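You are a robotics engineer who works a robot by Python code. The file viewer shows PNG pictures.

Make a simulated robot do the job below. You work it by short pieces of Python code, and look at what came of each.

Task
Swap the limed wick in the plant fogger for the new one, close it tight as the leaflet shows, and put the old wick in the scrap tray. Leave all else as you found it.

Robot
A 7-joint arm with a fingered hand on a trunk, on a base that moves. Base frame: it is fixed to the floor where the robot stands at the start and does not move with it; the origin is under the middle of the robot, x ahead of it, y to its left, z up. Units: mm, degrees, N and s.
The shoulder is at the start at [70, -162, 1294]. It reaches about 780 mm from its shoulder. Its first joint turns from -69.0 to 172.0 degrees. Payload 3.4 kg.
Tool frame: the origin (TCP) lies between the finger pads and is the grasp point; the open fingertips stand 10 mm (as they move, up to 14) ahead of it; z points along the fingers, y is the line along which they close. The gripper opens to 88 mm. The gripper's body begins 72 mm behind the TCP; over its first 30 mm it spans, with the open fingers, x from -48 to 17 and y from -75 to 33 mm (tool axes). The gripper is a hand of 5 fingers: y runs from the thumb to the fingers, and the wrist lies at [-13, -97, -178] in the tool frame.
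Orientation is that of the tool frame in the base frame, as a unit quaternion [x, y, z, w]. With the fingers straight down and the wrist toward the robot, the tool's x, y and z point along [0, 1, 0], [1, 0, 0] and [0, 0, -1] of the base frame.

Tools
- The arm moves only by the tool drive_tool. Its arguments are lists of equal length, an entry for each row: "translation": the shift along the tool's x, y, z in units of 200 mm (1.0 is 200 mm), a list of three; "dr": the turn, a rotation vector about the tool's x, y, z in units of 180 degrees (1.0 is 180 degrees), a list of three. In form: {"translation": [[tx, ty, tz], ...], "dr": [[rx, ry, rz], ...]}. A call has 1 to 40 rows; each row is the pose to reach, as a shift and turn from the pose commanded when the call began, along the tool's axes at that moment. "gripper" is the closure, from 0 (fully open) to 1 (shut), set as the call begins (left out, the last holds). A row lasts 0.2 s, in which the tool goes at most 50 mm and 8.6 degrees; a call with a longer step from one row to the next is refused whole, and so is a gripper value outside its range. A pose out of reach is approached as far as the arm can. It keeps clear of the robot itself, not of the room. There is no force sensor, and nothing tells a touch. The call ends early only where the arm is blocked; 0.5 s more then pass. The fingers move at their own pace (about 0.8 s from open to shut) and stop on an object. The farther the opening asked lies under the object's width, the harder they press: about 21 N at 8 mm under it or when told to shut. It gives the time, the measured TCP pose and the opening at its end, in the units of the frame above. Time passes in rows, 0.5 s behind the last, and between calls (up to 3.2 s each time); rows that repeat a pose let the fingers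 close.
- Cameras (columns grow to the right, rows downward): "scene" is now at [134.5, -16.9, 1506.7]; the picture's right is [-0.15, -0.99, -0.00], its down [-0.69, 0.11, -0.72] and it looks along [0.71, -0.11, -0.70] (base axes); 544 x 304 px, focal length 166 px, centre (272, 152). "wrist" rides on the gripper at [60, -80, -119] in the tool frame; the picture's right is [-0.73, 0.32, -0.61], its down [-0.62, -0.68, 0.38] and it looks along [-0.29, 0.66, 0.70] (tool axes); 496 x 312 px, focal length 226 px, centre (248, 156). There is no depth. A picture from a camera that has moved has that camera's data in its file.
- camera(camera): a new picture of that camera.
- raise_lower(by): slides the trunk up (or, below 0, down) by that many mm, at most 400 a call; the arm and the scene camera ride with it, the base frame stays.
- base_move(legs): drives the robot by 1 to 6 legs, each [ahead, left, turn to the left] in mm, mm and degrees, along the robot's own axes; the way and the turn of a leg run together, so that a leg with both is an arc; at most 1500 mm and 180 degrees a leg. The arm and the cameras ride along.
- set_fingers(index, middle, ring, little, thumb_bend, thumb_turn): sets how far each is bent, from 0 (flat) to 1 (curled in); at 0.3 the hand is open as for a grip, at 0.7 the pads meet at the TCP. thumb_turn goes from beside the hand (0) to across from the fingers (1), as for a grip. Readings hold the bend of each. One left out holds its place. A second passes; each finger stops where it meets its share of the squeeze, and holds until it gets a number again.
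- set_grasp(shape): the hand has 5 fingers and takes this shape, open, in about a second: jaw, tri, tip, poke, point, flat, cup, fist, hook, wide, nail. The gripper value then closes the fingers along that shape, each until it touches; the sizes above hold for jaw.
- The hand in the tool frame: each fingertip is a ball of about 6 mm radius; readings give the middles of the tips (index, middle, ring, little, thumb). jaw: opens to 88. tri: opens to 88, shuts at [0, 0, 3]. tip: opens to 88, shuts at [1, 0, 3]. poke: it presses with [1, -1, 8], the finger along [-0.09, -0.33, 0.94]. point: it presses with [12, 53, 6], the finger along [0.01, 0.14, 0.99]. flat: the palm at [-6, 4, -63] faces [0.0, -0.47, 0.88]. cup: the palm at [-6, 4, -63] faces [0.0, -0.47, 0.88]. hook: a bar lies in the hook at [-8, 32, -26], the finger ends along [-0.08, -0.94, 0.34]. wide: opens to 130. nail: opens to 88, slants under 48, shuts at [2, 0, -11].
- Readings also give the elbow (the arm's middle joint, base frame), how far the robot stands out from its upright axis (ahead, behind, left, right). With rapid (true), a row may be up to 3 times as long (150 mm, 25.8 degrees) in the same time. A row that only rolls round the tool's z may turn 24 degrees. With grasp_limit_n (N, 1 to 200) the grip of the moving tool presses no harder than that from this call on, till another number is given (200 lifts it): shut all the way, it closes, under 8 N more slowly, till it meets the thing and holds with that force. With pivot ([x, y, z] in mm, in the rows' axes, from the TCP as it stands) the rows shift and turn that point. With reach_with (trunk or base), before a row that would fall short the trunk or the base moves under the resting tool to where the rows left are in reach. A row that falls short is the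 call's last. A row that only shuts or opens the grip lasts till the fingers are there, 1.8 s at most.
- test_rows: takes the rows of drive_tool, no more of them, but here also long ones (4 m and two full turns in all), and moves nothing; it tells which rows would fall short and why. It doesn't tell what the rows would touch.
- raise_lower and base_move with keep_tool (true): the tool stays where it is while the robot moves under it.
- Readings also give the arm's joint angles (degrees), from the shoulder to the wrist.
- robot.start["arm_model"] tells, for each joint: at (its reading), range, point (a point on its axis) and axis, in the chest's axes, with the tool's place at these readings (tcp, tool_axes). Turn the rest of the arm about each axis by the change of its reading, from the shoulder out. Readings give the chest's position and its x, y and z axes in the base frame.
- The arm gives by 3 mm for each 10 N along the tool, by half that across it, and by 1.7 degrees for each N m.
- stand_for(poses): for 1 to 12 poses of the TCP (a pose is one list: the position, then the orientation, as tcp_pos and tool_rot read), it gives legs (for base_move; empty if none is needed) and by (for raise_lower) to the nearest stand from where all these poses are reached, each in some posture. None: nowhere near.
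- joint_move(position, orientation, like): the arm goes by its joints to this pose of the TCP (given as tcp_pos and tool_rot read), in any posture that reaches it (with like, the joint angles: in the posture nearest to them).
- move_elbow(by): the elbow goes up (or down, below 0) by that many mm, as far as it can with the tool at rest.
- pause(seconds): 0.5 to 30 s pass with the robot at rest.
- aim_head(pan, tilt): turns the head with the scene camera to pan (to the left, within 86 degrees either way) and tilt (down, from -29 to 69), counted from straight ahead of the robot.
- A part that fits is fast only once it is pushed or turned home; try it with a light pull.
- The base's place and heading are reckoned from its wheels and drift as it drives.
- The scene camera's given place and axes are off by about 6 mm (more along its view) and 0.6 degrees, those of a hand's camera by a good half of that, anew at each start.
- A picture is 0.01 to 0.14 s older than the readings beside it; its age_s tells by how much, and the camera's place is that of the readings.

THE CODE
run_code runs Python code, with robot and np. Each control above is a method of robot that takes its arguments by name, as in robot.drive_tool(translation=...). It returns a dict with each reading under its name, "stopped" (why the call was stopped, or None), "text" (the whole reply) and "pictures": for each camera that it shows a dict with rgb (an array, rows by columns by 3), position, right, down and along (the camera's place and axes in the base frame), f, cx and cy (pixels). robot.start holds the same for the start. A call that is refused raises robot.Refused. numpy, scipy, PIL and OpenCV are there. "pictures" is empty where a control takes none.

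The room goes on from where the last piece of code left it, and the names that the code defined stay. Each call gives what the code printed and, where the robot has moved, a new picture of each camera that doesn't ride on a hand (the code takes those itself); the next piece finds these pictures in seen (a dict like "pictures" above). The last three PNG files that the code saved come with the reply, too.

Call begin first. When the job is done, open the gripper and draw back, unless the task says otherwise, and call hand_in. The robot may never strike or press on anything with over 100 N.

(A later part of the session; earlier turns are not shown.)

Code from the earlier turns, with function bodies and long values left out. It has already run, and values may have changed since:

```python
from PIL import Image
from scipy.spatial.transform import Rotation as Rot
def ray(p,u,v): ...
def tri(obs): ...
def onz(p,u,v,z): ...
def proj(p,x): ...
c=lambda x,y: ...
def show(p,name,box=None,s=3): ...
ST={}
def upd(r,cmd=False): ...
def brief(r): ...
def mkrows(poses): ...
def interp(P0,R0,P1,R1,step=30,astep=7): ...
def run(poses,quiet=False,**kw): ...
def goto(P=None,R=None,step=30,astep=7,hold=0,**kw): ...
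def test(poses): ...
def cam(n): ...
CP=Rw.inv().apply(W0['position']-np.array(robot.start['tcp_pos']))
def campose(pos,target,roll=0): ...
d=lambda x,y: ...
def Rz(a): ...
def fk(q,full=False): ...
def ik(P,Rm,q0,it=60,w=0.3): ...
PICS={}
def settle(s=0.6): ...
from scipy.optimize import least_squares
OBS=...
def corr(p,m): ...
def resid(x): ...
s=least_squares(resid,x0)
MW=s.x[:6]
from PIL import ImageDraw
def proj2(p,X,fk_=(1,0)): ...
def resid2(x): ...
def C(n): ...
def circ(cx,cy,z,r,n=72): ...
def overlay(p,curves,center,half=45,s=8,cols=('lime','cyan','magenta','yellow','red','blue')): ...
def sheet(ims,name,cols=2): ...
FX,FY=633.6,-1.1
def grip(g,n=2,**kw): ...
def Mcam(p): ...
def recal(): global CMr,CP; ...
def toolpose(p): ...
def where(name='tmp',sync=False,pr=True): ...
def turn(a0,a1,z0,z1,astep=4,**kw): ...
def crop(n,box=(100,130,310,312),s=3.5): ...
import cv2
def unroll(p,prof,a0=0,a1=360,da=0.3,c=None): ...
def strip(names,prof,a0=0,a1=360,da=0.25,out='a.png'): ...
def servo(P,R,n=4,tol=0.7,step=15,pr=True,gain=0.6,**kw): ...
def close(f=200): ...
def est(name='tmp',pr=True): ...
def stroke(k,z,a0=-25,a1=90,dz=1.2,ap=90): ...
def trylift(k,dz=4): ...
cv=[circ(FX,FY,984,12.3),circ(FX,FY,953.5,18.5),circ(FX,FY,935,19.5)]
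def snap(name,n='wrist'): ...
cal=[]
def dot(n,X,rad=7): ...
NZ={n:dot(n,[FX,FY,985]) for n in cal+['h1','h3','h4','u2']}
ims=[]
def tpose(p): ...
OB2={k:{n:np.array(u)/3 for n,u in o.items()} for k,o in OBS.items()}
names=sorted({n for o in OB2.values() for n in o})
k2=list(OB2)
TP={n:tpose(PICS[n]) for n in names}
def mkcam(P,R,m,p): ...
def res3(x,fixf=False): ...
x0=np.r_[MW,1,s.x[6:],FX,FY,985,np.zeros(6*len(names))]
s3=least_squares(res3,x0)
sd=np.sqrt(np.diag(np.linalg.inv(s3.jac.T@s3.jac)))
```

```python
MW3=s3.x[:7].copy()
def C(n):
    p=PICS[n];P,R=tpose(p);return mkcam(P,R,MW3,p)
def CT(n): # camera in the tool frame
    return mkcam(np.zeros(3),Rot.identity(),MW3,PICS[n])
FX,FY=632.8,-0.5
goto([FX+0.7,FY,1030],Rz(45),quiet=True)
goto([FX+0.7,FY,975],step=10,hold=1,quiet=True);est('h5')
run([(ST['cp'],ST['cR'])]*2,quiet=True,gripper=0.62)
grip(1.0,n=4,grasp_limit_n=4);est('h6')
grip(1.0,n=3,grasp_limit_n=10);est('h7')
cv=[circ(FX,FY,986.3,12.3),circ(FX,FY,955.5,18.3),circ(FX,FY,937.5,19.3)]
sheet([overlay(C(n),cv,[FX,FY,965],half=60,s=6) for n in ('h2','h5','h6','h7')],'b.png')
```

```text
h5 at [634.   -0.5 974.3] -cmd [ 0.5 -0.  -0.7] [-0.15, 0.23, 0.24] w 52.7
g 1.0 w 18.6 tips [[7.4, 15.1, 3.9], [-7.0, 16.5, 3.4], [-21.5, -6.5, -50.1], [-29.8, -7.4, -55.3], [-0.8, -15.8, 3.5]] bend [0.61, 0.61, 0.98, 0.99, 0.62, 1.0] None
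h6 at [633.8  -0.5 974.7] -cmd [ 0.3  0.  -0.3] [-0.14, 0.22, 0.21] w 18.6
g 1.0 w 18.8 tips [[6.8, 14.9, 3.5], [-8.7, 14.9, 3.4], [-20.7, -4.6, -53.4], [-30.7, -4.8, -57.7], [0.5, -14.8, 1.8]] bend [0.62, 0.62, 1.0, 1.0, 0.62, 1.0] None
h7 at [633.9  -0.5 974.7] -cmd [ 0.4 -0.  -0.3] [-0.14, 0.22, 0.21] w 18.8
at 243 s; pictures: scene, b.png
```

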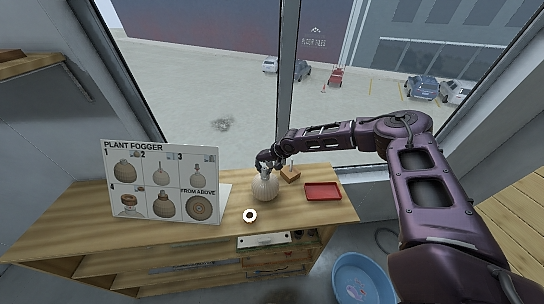

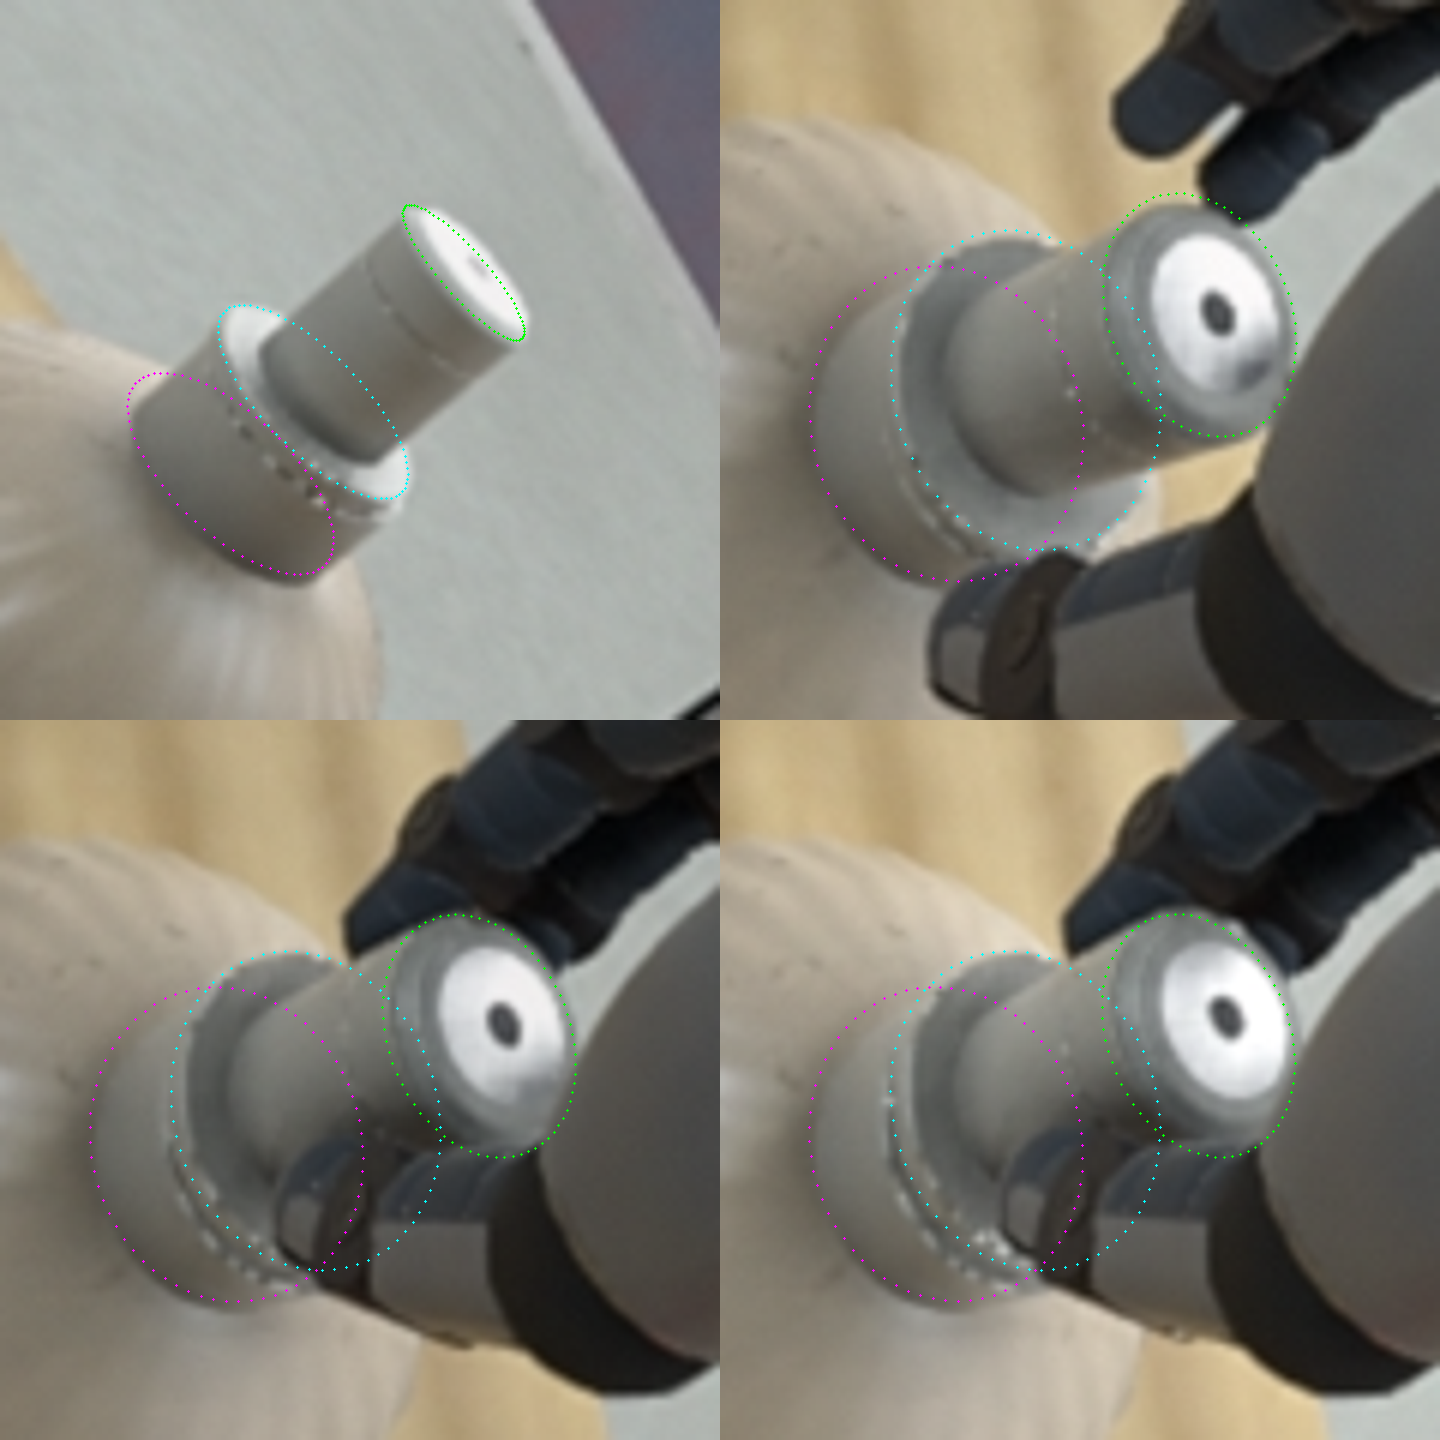

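```python
goto([FX+0.2,FY-0.5,987],step=2,hold=1,quiet=True);est('h8')
goto([FX+0.2,FY-0.5,1003],step=3,hold=1,quiet=True);est('h9')
goto([FX+0.2,FY-0.5,1020],step=3,hold=1,quiet=True);est('h10')
sheet([crop(n,(170,150,290,260),6) for n in ('h7','h8','h9','h10')],'a.png')
```

```text
h8 at [632.7  -0.3 987. ] -cmd [-0.3  0.7 -0. ] [-0.17, 0.26, 0.25] w 18.7
h9 at [ 632.4   -1.1 1004.2] -cmd [-0.6 -0.1  1.2] [-0.16, 0.21, 0.23] w 18.6
h10 at [ 632.4   -0.2 1019.3] -cmd [-0.6  0.8 -0.7] [-0.16, 0.28, 0.23] w 17.4
at 248 s; pictures: scene, a.png
```

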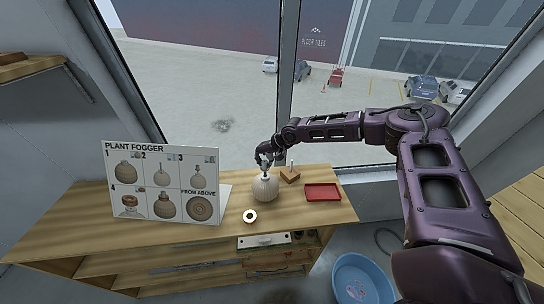

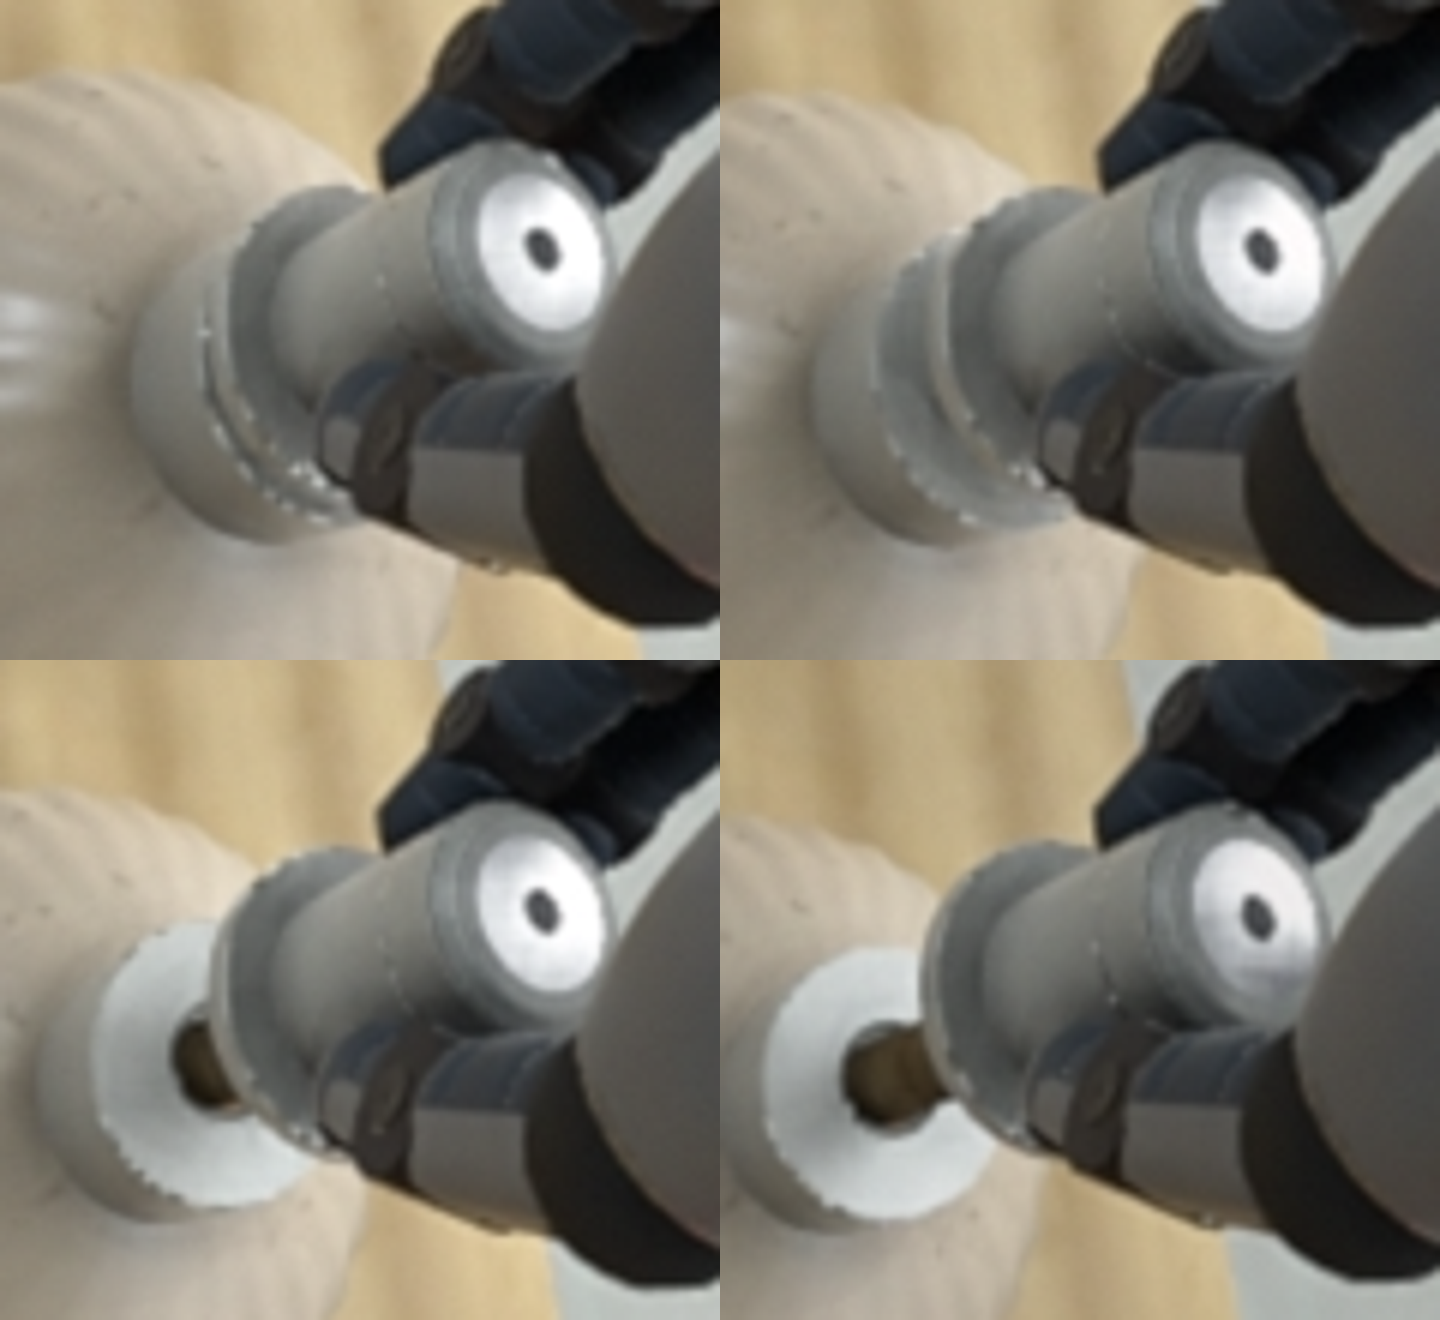

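```python
goto([FX+0.2,FY-0.5,1050],step=5,hold=1,quiet=True);est('h11')
sheet([crop(n,(160,150,290,270),6) for n in ('h10','h11')],'a.png')
```

```text
h11 at [ 631.9   -0.6 1051.1] -cmd [-1.1  0.4  1.1] [-0.13, 0.28, 0.23] w 17.1
at 250 s; pictures: scene, a.png
```

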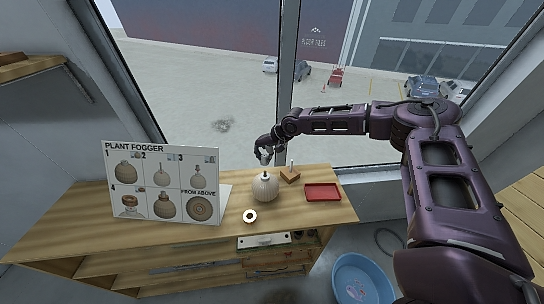

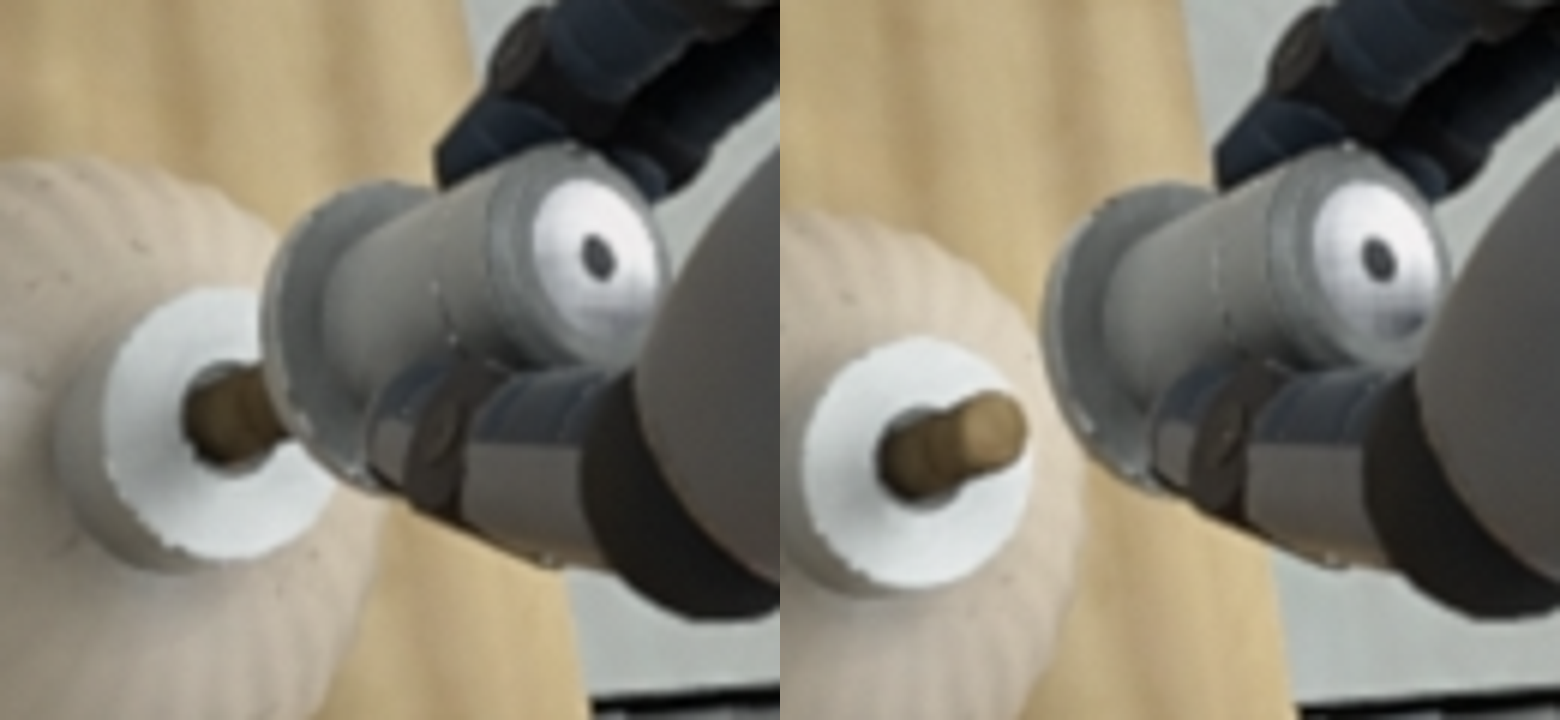

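```python
HX,HY=512,-50
t=test([([HX,HY,1030],Rz(45)),([HX,HY,858],Rz(45))])
if 'every row' in t['text']:
    goto([HX,HY,1030],step=20,quiet=True);goto([HX,HY,875],step=15,hold=1,quiet=True);est('p0')
    for z in (868,865,863,861.5,860,858.5):
        goto([HX,HY,z],step=2,hold=1,quiet=True);e,er=est('p%d'%z)
        print(dot('p%d'%z,ST['p']+[0,0,13]))
        if e[2]>1.5:break
    sheet([crop(n,(170,150,290,260),6) for n in ('p0','p%d'%z)],'a.png')
```

```text
every row is in reach
fingertips at the last pose, as now bent (base frame): [[516.0, -35.0, 855.0], [527.0, -45.0, 855.0], [524.0, -68.0, 913.0], [530.0, -76.0, 917.0], [499.0, -62.0, 855.0]]
p0 at [510.7 -49.6 874.8] -cmd [-1.3  0.4 -0.2] [-0.11, 0.32, 0.28] w 16.5
p868 at [511.1 -50.4 868.9] -cmd [-0.9 -0.4  0.9] [-0.09, 0.28, 0.2] w 16.5
[259.5 192.3]
p865 at [511.1 -50.2 865.3] -cmd [-0.9 -0.2  0.3] [-0.06, 0.22, 0.28] w 17.1
[259.6 192.1]
p863 at [511.6 -51.2 864.3] -cmd [-0.4 -1.2  1.3] [-0.17, 0.31, 0.18] w 17.3
[259.7 192. ]
p861 at [510.7 -50.2 863.4] -cmd [-1.3 -0.2  1.9] [-0.18, 0.27, 0.28] w 17.3
[259.8 192.1]
at 258 s; pictures: scene, a.png
```

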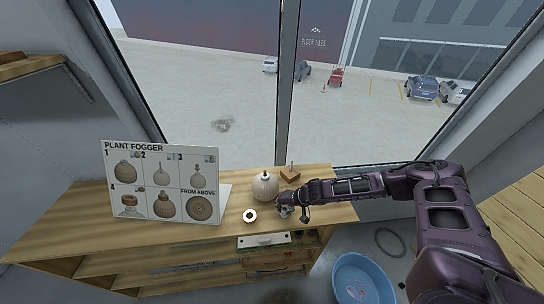

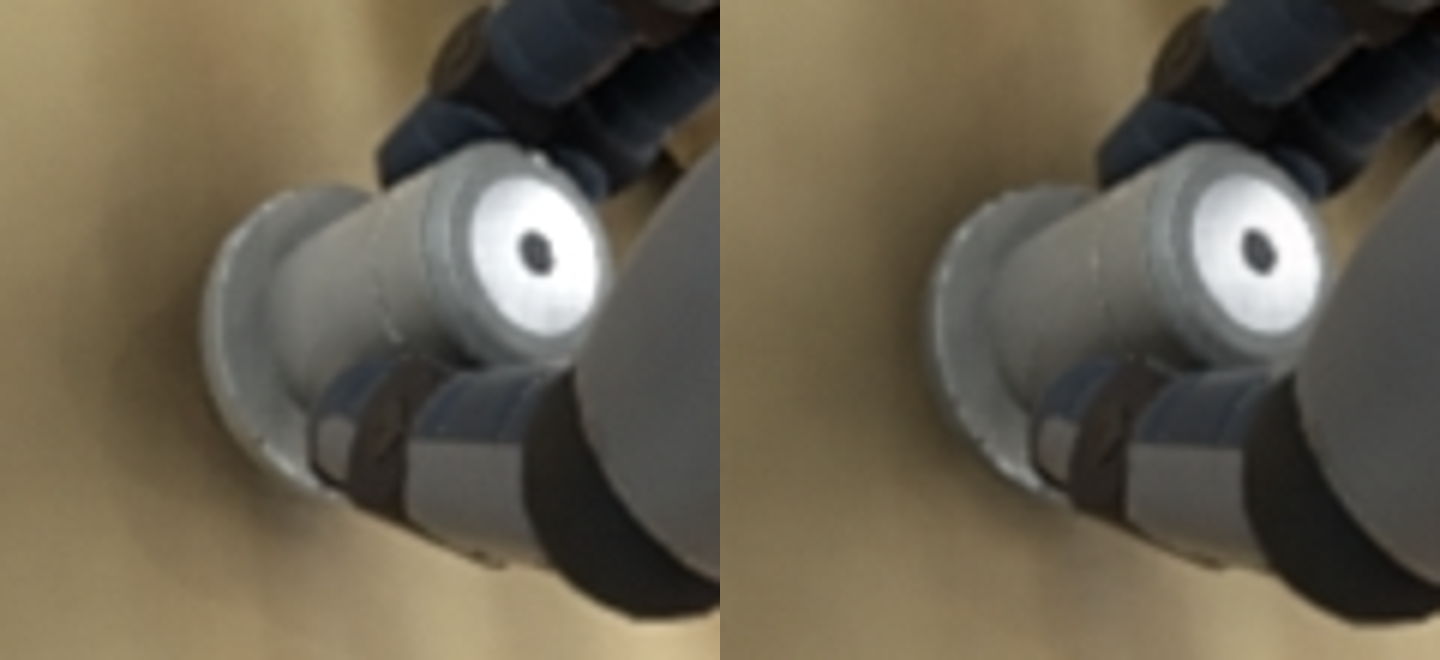

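```python
goto([HX,HY,863],step=2,quiet=True)
grip(0.5,n=3);est('p_open')
goto([HX,HY,910],step=10,quiet=True);est('p_up')
goto([HX,HY,1020],step=25,quiet=True)
goto([570,-75,990],Rot.from_euler('y',-30,degrees=True)*Rz(15),hold=1,quiet=True);est('v1')
goto([600,-40,1020],Rz(-15),hold=1,quiet=True);est('v2')
goto([FX,FY,1005],Rz(-15),hold=1,quiet=True);est('v3')
goto([FX,FY,1005],Rz(85),hold=1,quiet=True);est('v4')
sheet([crop(n,(170,150,290,260),6) for n in ('p_open','p_up')],'a.png')
cv=[circ(FX,FY,952,19.3),circ(FX,FY,952,7),circ(FX,FY,980,5)]
sheet([overlay(C(n),cv,[FX,FY,960],half=45,s=8) for n in ('v1','v2','v3','v4')],'b.png')
```

```text
g 0.5 w 45.0 tips [[7.1, 27.8, 3.9], [-7.9, 28.4, 3.4], [-21.2, -5.9, -47.2], [-30.9, -6.7, -52.6], [0.3, -28.9, 2.8]] bend [0.49, 0.5, 0.95, 0.96, 0.51, 1.0] None
p_open at [511.2 -51.  864.2] -cmd [-0.8 -1.   1.2] [-0.11, 0.28, 0.22] w 45.0
p_up at [511.6 -49.7 910.1] -cmd [-0.4  0.3  0.1] [-0.14, 0.26, 0.22] w 45.0
v1 at [570.4 -74.1 990.8] -cmd [0.4 0.9 0.8] [0.25, 0.14, 0.4] w 44.9
v2 at [ 601.4  -40.2 1019.9] -cmd [ 1.4 -0.2 -0.1] [0.03, 0.15, 0.01] w 44.9
v3 at [ 633.8   -0.8 1005.4] -cmd [ 1.  -0.3  0.4] [0.01, 0.09, 0.09] w 44.9
v4 at [ 633.     0.3 1005.2] -cmd [0.2 0.8 0.2] [-0.08, 0.24, 0.23] w 44.9
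at 272 s; pictures: scene, a.png, b.png
```

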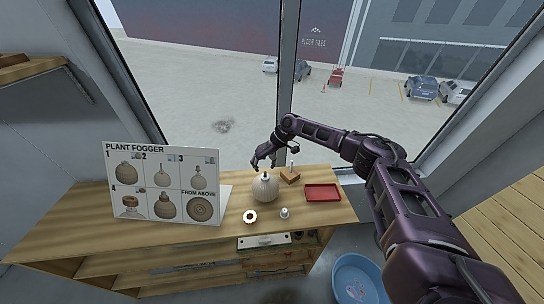

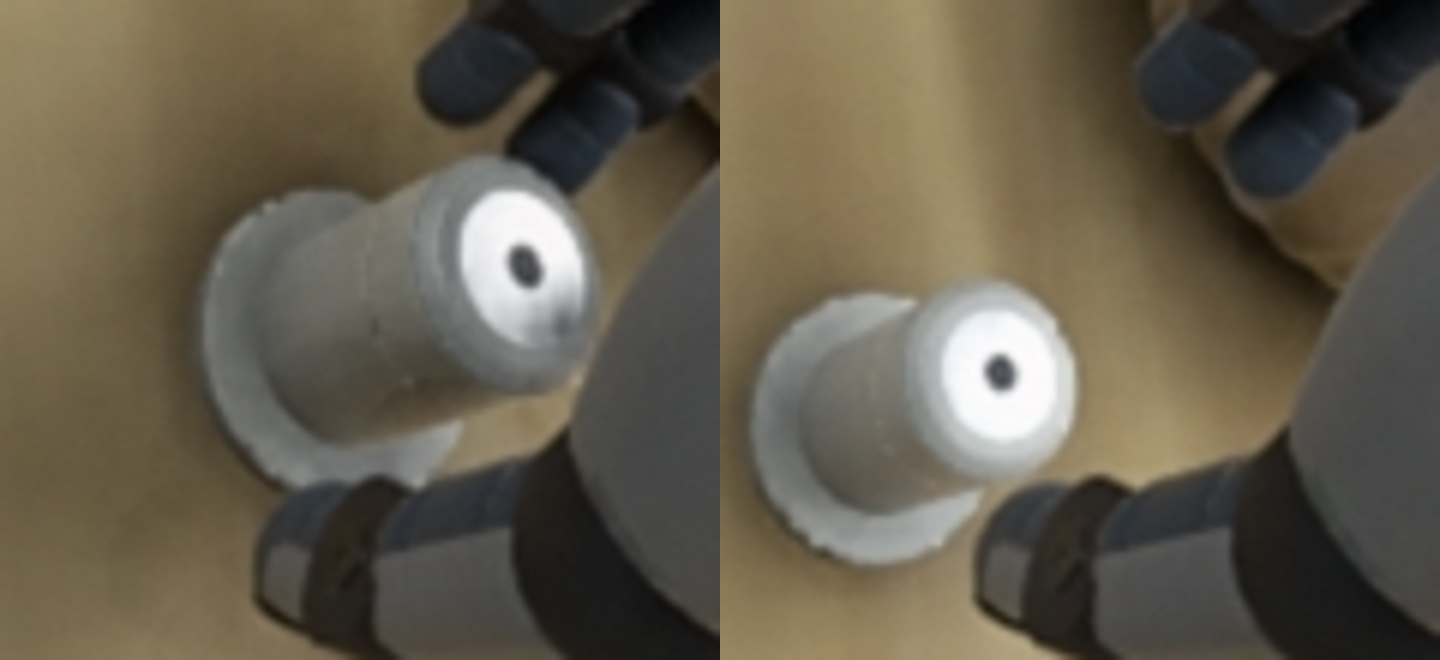

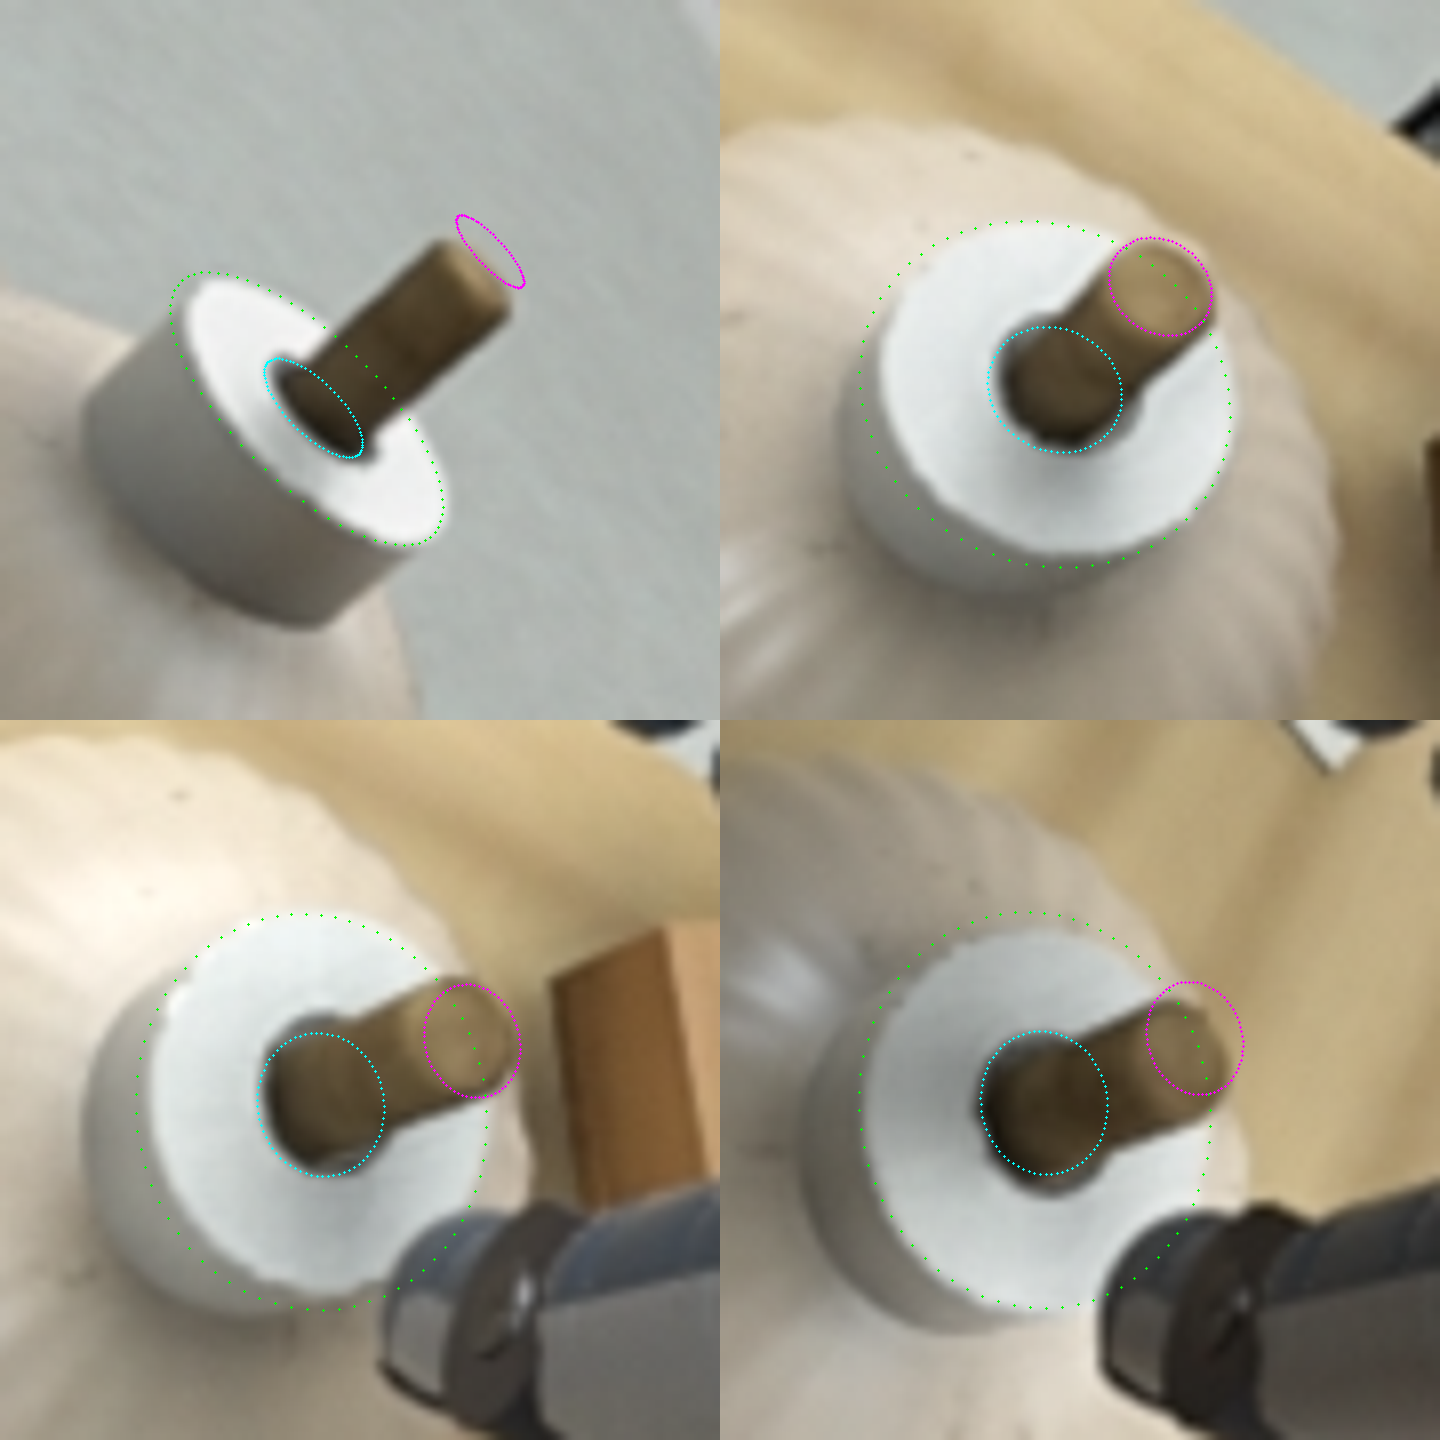

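```python
FX,FY=633.4,-1.3
goto([FX,FY,1005],Rz(45),quiet=True,gripper=0.6)
goto([FX,FY,971],step=8,hold=1,quiet=True);est('ow0')
run([(ST['cp'],ST['cR'])]*2,quiet=True,gripper=0.76);est('ow1')
grip(1.0,n=4,grasp_limit_n=4);est('ow2')
grip(1.0,n=3,grasp_limit_n=8);est('ow3')
sheet([crop(n,(180,150,290,250),7) for n in ('ow0','ow1','ow2','ow3')],'a.png')
```

```text
ow0 at [631.9  -1.7 970.3] -cmd [-1.5 -0.4 -0.7] [-0.2, -0.1, 0.31] w 35.5
ow1 at [631.7  -1.7 970.3] -cmd [-1.7 -0.4 -0.7] [-0.2, -0.09, 0.31] w 19.4
g 1.0 w 0.0 tips [[7.8, 5.9, 4.6], [-6.8, 9.0, 4.0], [-20.9, -5.8, -50.1], [-29.9, -7.3, -55.1], [0.2, -9.1, 3.8]] bend [0.68, 0.66, 0.98, 0.99, 0.7, 1.0] None
ow2 at [631.6  -1.5 970.7] -cmd [-1.8 -0.2 -0.3] [-0.2, -0.1, 0.31] w 0.0
g 1.0 w 1.6 tips [[7.9, 5.8, 3.2], [-6.9, 7.9, 3.9], [-20.4, -4.2, -54.0], [-31.1, -6.7, -57.6], [1.2, -9.1, 3.0]] bend [0.69, 0.67, 1.0, 1.0, 0.69, 1.0] None
ow3 at [631.8  -1.8 970.2] -cmd [-1.6 -0.5 -0.8] [-0.2, -0.1, 0.3] w 1.6
at 279 s; pictures: scene, a.png
```

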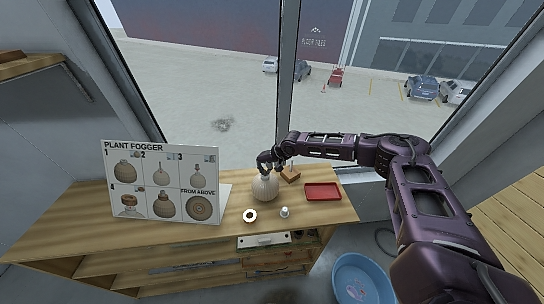

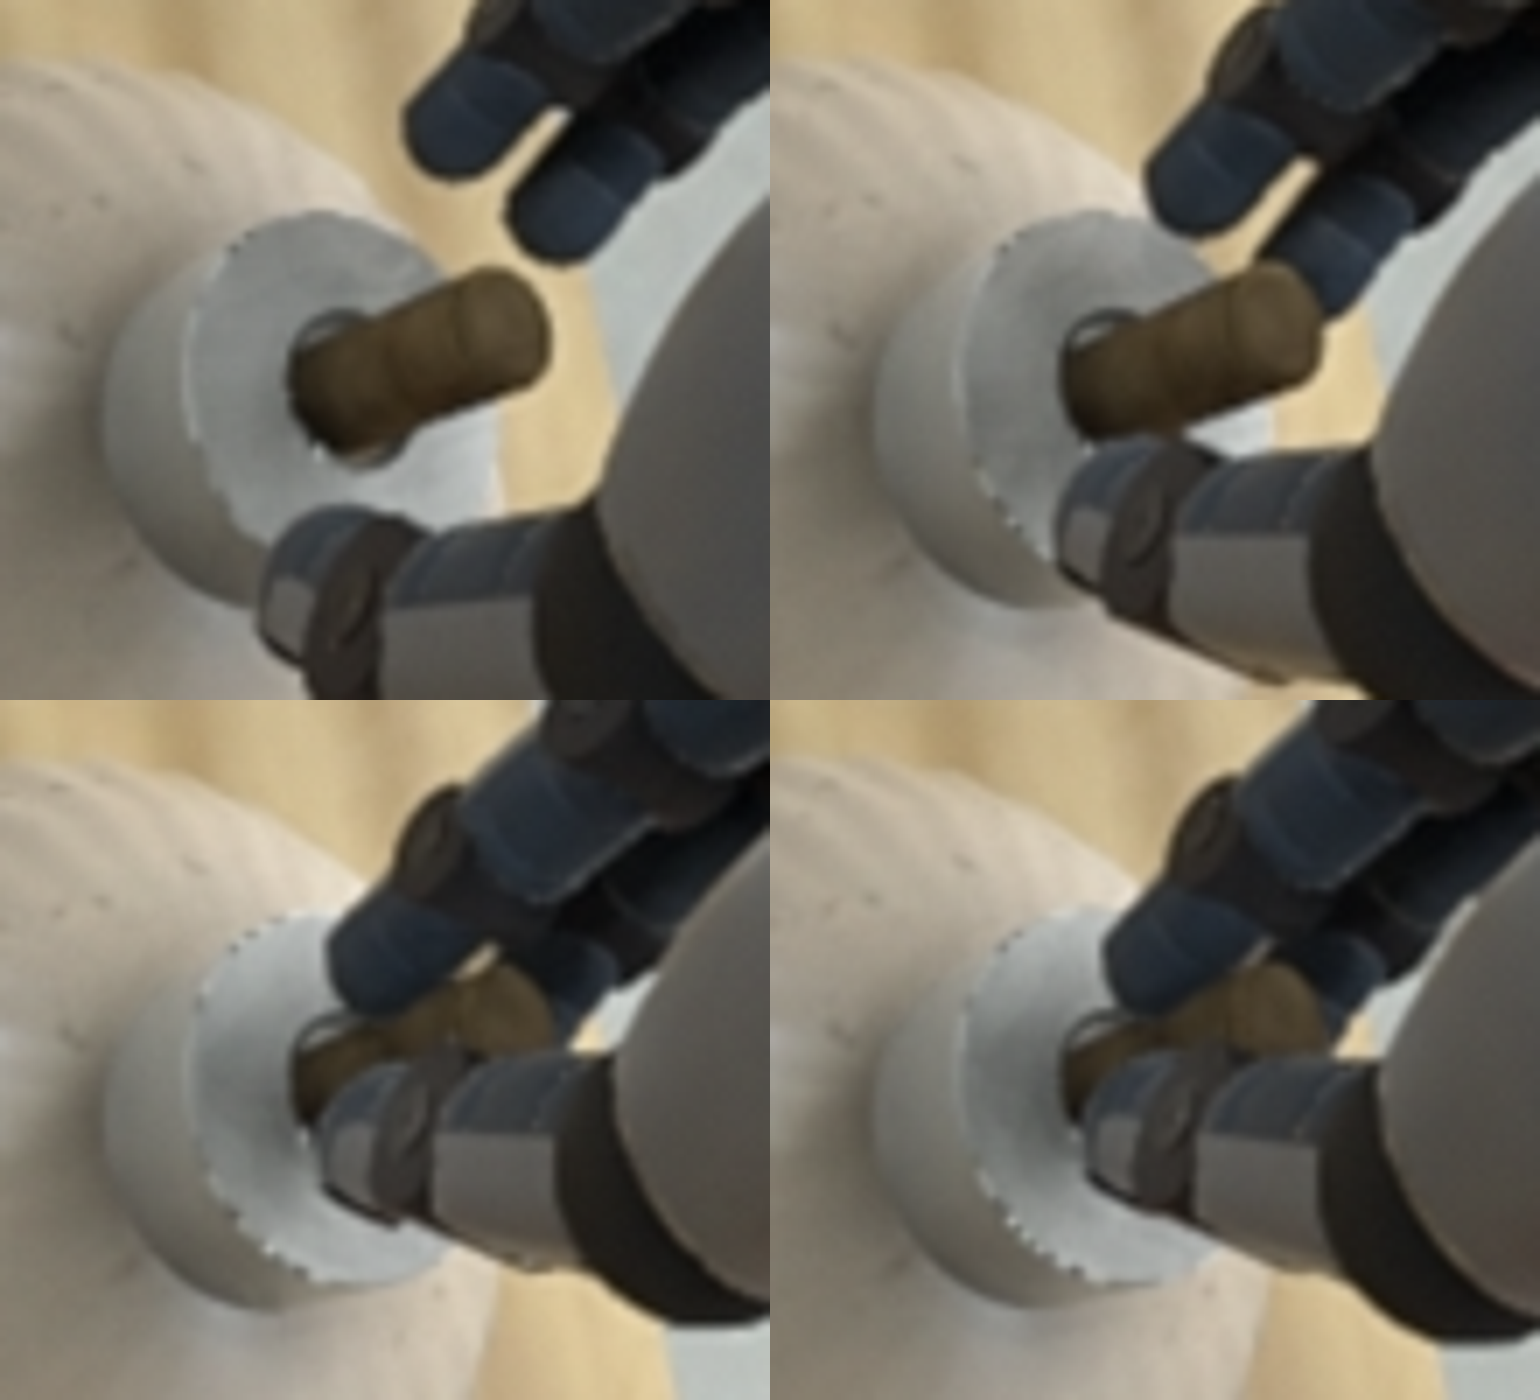

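```python
for i,z in enumerate((985,1015,1045,1075)):
    goto([FX+1,FY,z],step=4,hold=1,quiet=True);est('ol%d'%i)
sheet([crop(n,(160,160,280,260),6.5) for n in ('ol0','ol1','ol2','ol3')],'a.png')
```

```text
ol0 at [633.6  -1.  984.5] -cmd [-0.8  0.3 -0.5] [-0.15, -0.08, 0.33] w 1.6
ol1 at [ 633.2   -0.7 1014.6] -cmd [-1.2  0.6 -0.4] [-0.14, -0.08, 0.31] w 0.1
ol2 at [ 634.1   -0.9 1044.5] -cmd [-0.3  0.4 -0.5] [-0.13, -0.16, 0.26] w 0.1
ol3 at [ 633.4   -1.5 1075.1] -cmd [-1.  -0.2  0.1] [-0.14, -0.0, 0.29] w 0.1
at 286 s; pictures: scene, a.png
```

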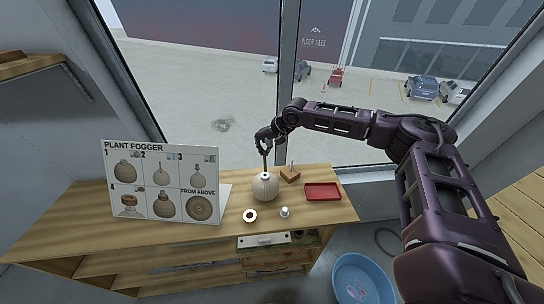

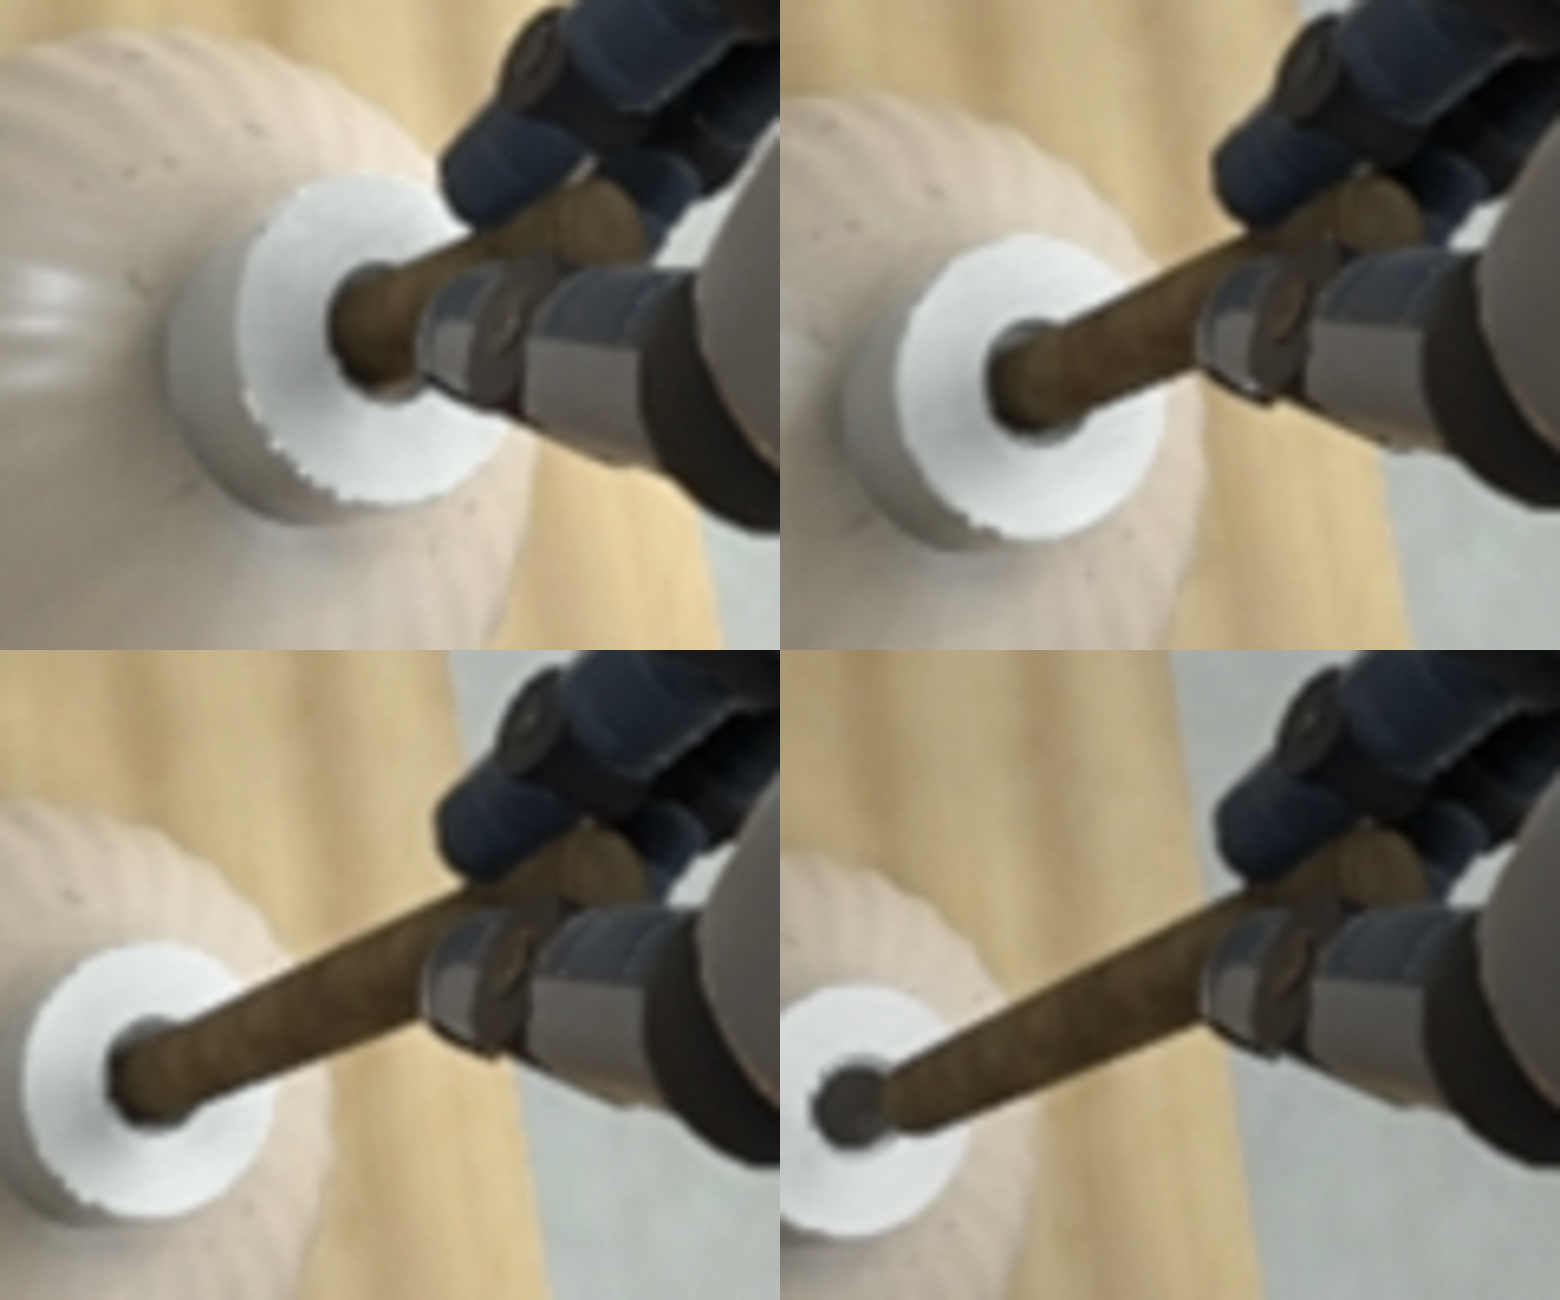

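```python
goto([FX,FY,1095],step=8,quiet=True)
goto([580,-200,1090],Rz(-12),step=20,hold=1,quiet=True);est('om')
cv=[circ(0,0,z,5.3) for z in (-6,90,100,110)]
sheet([overlay(CT(n),cv,[0,0,50],half=55,s=7) for n in ('ol3','om')],'a.png')
UL=np.array([0.205,0.979,0]);AX=np.cross([0,0,-1.],UL)
def RT(t,yaw=-12): return Rot.from_rotvec(AX*np.radians(t))*Rz(yaw)
print(RT(60).as_matrix().T)
L=100;B=np.array([573,-193,850.])
t=test([(B+[0,0,40]-RT(0).apply([0,0,L]),RT(0))]+[(B-RT(a).apply([0,0,L]),RT(a)) for a in (20,40,55,65)])
```

```text
om at [ 579.7 -199.4 1090.2] -cmd [-0.3  0.6  0.2] [-0.19, 0.39, 0.06] w 2.0
[[ 0.1  0.5  0.9]
 [ 1.  -0.2 -0. ]
 [ 0.2  0.8 -0.5]]
every row is in reach
fingertips at the last pose, as now bent (base frame): [[562.0, -277.0, 899.0], [562.0, -285.0, 885.0], [539.0, -339.0, 898.0], [536.0, -347.0, 890.0], [547.0, -278.0, 894.0]]
at 291 s; pictures: scene, a.png
```

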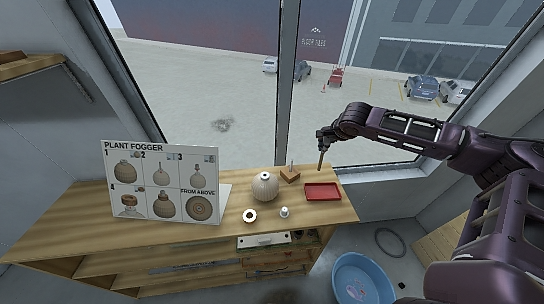

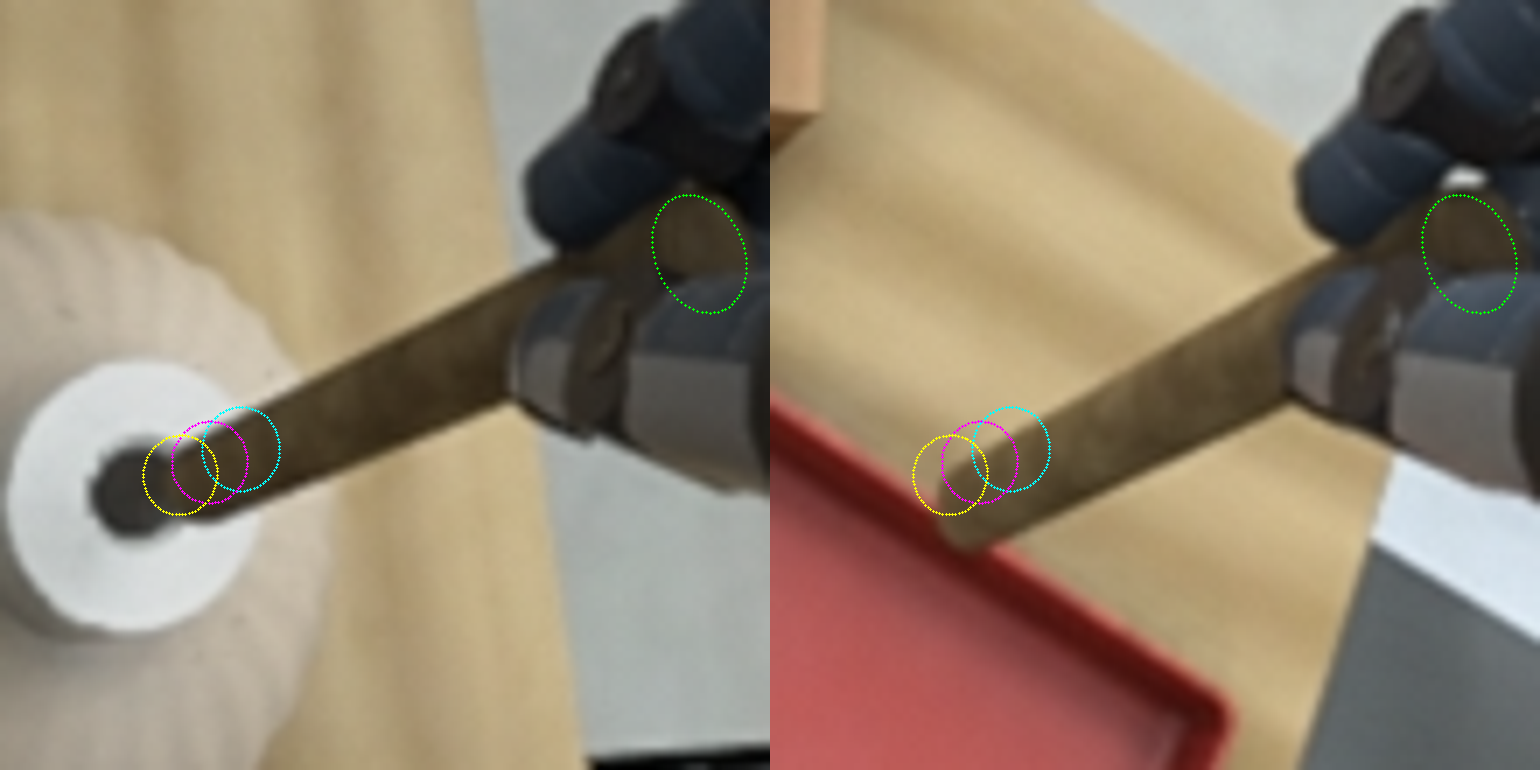

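```python
B=np.array([574,-192,849.])
goto(B+[0,0,50]-RT(0).apply([0,0,L]),RT(0),step=15,quiet=True)
run([(B+[0,0,50-25*a/66]-RT(a).apply([0,0,L]),RT(a)) for a in list(range(3,67,3))+[66]]);est('ot')
show(PICS['ot'],'a.png',s=3)
show(cam('scene'),'b.png',(240,130,400,230),8)
```

```text
t 297.3 stop None tcp [555.8, -282.0, 916.0] rot [0.651, 0.53, 0.419, -0.346] w 1.7 J [24.2, 61.4, -44.2, 49.3, 165.0, -55.3, -37.3]
   err [ 0.5 -0.6  1.4] [-0.1  0.2  0.4]
ot at [ 555.9 -281.4  916.2] -cmd [0.6 0.  1.6] [-0.14, 0.25, 0.36] w 1.7
at 297 s; pictures: scene, a.png, b.png
```

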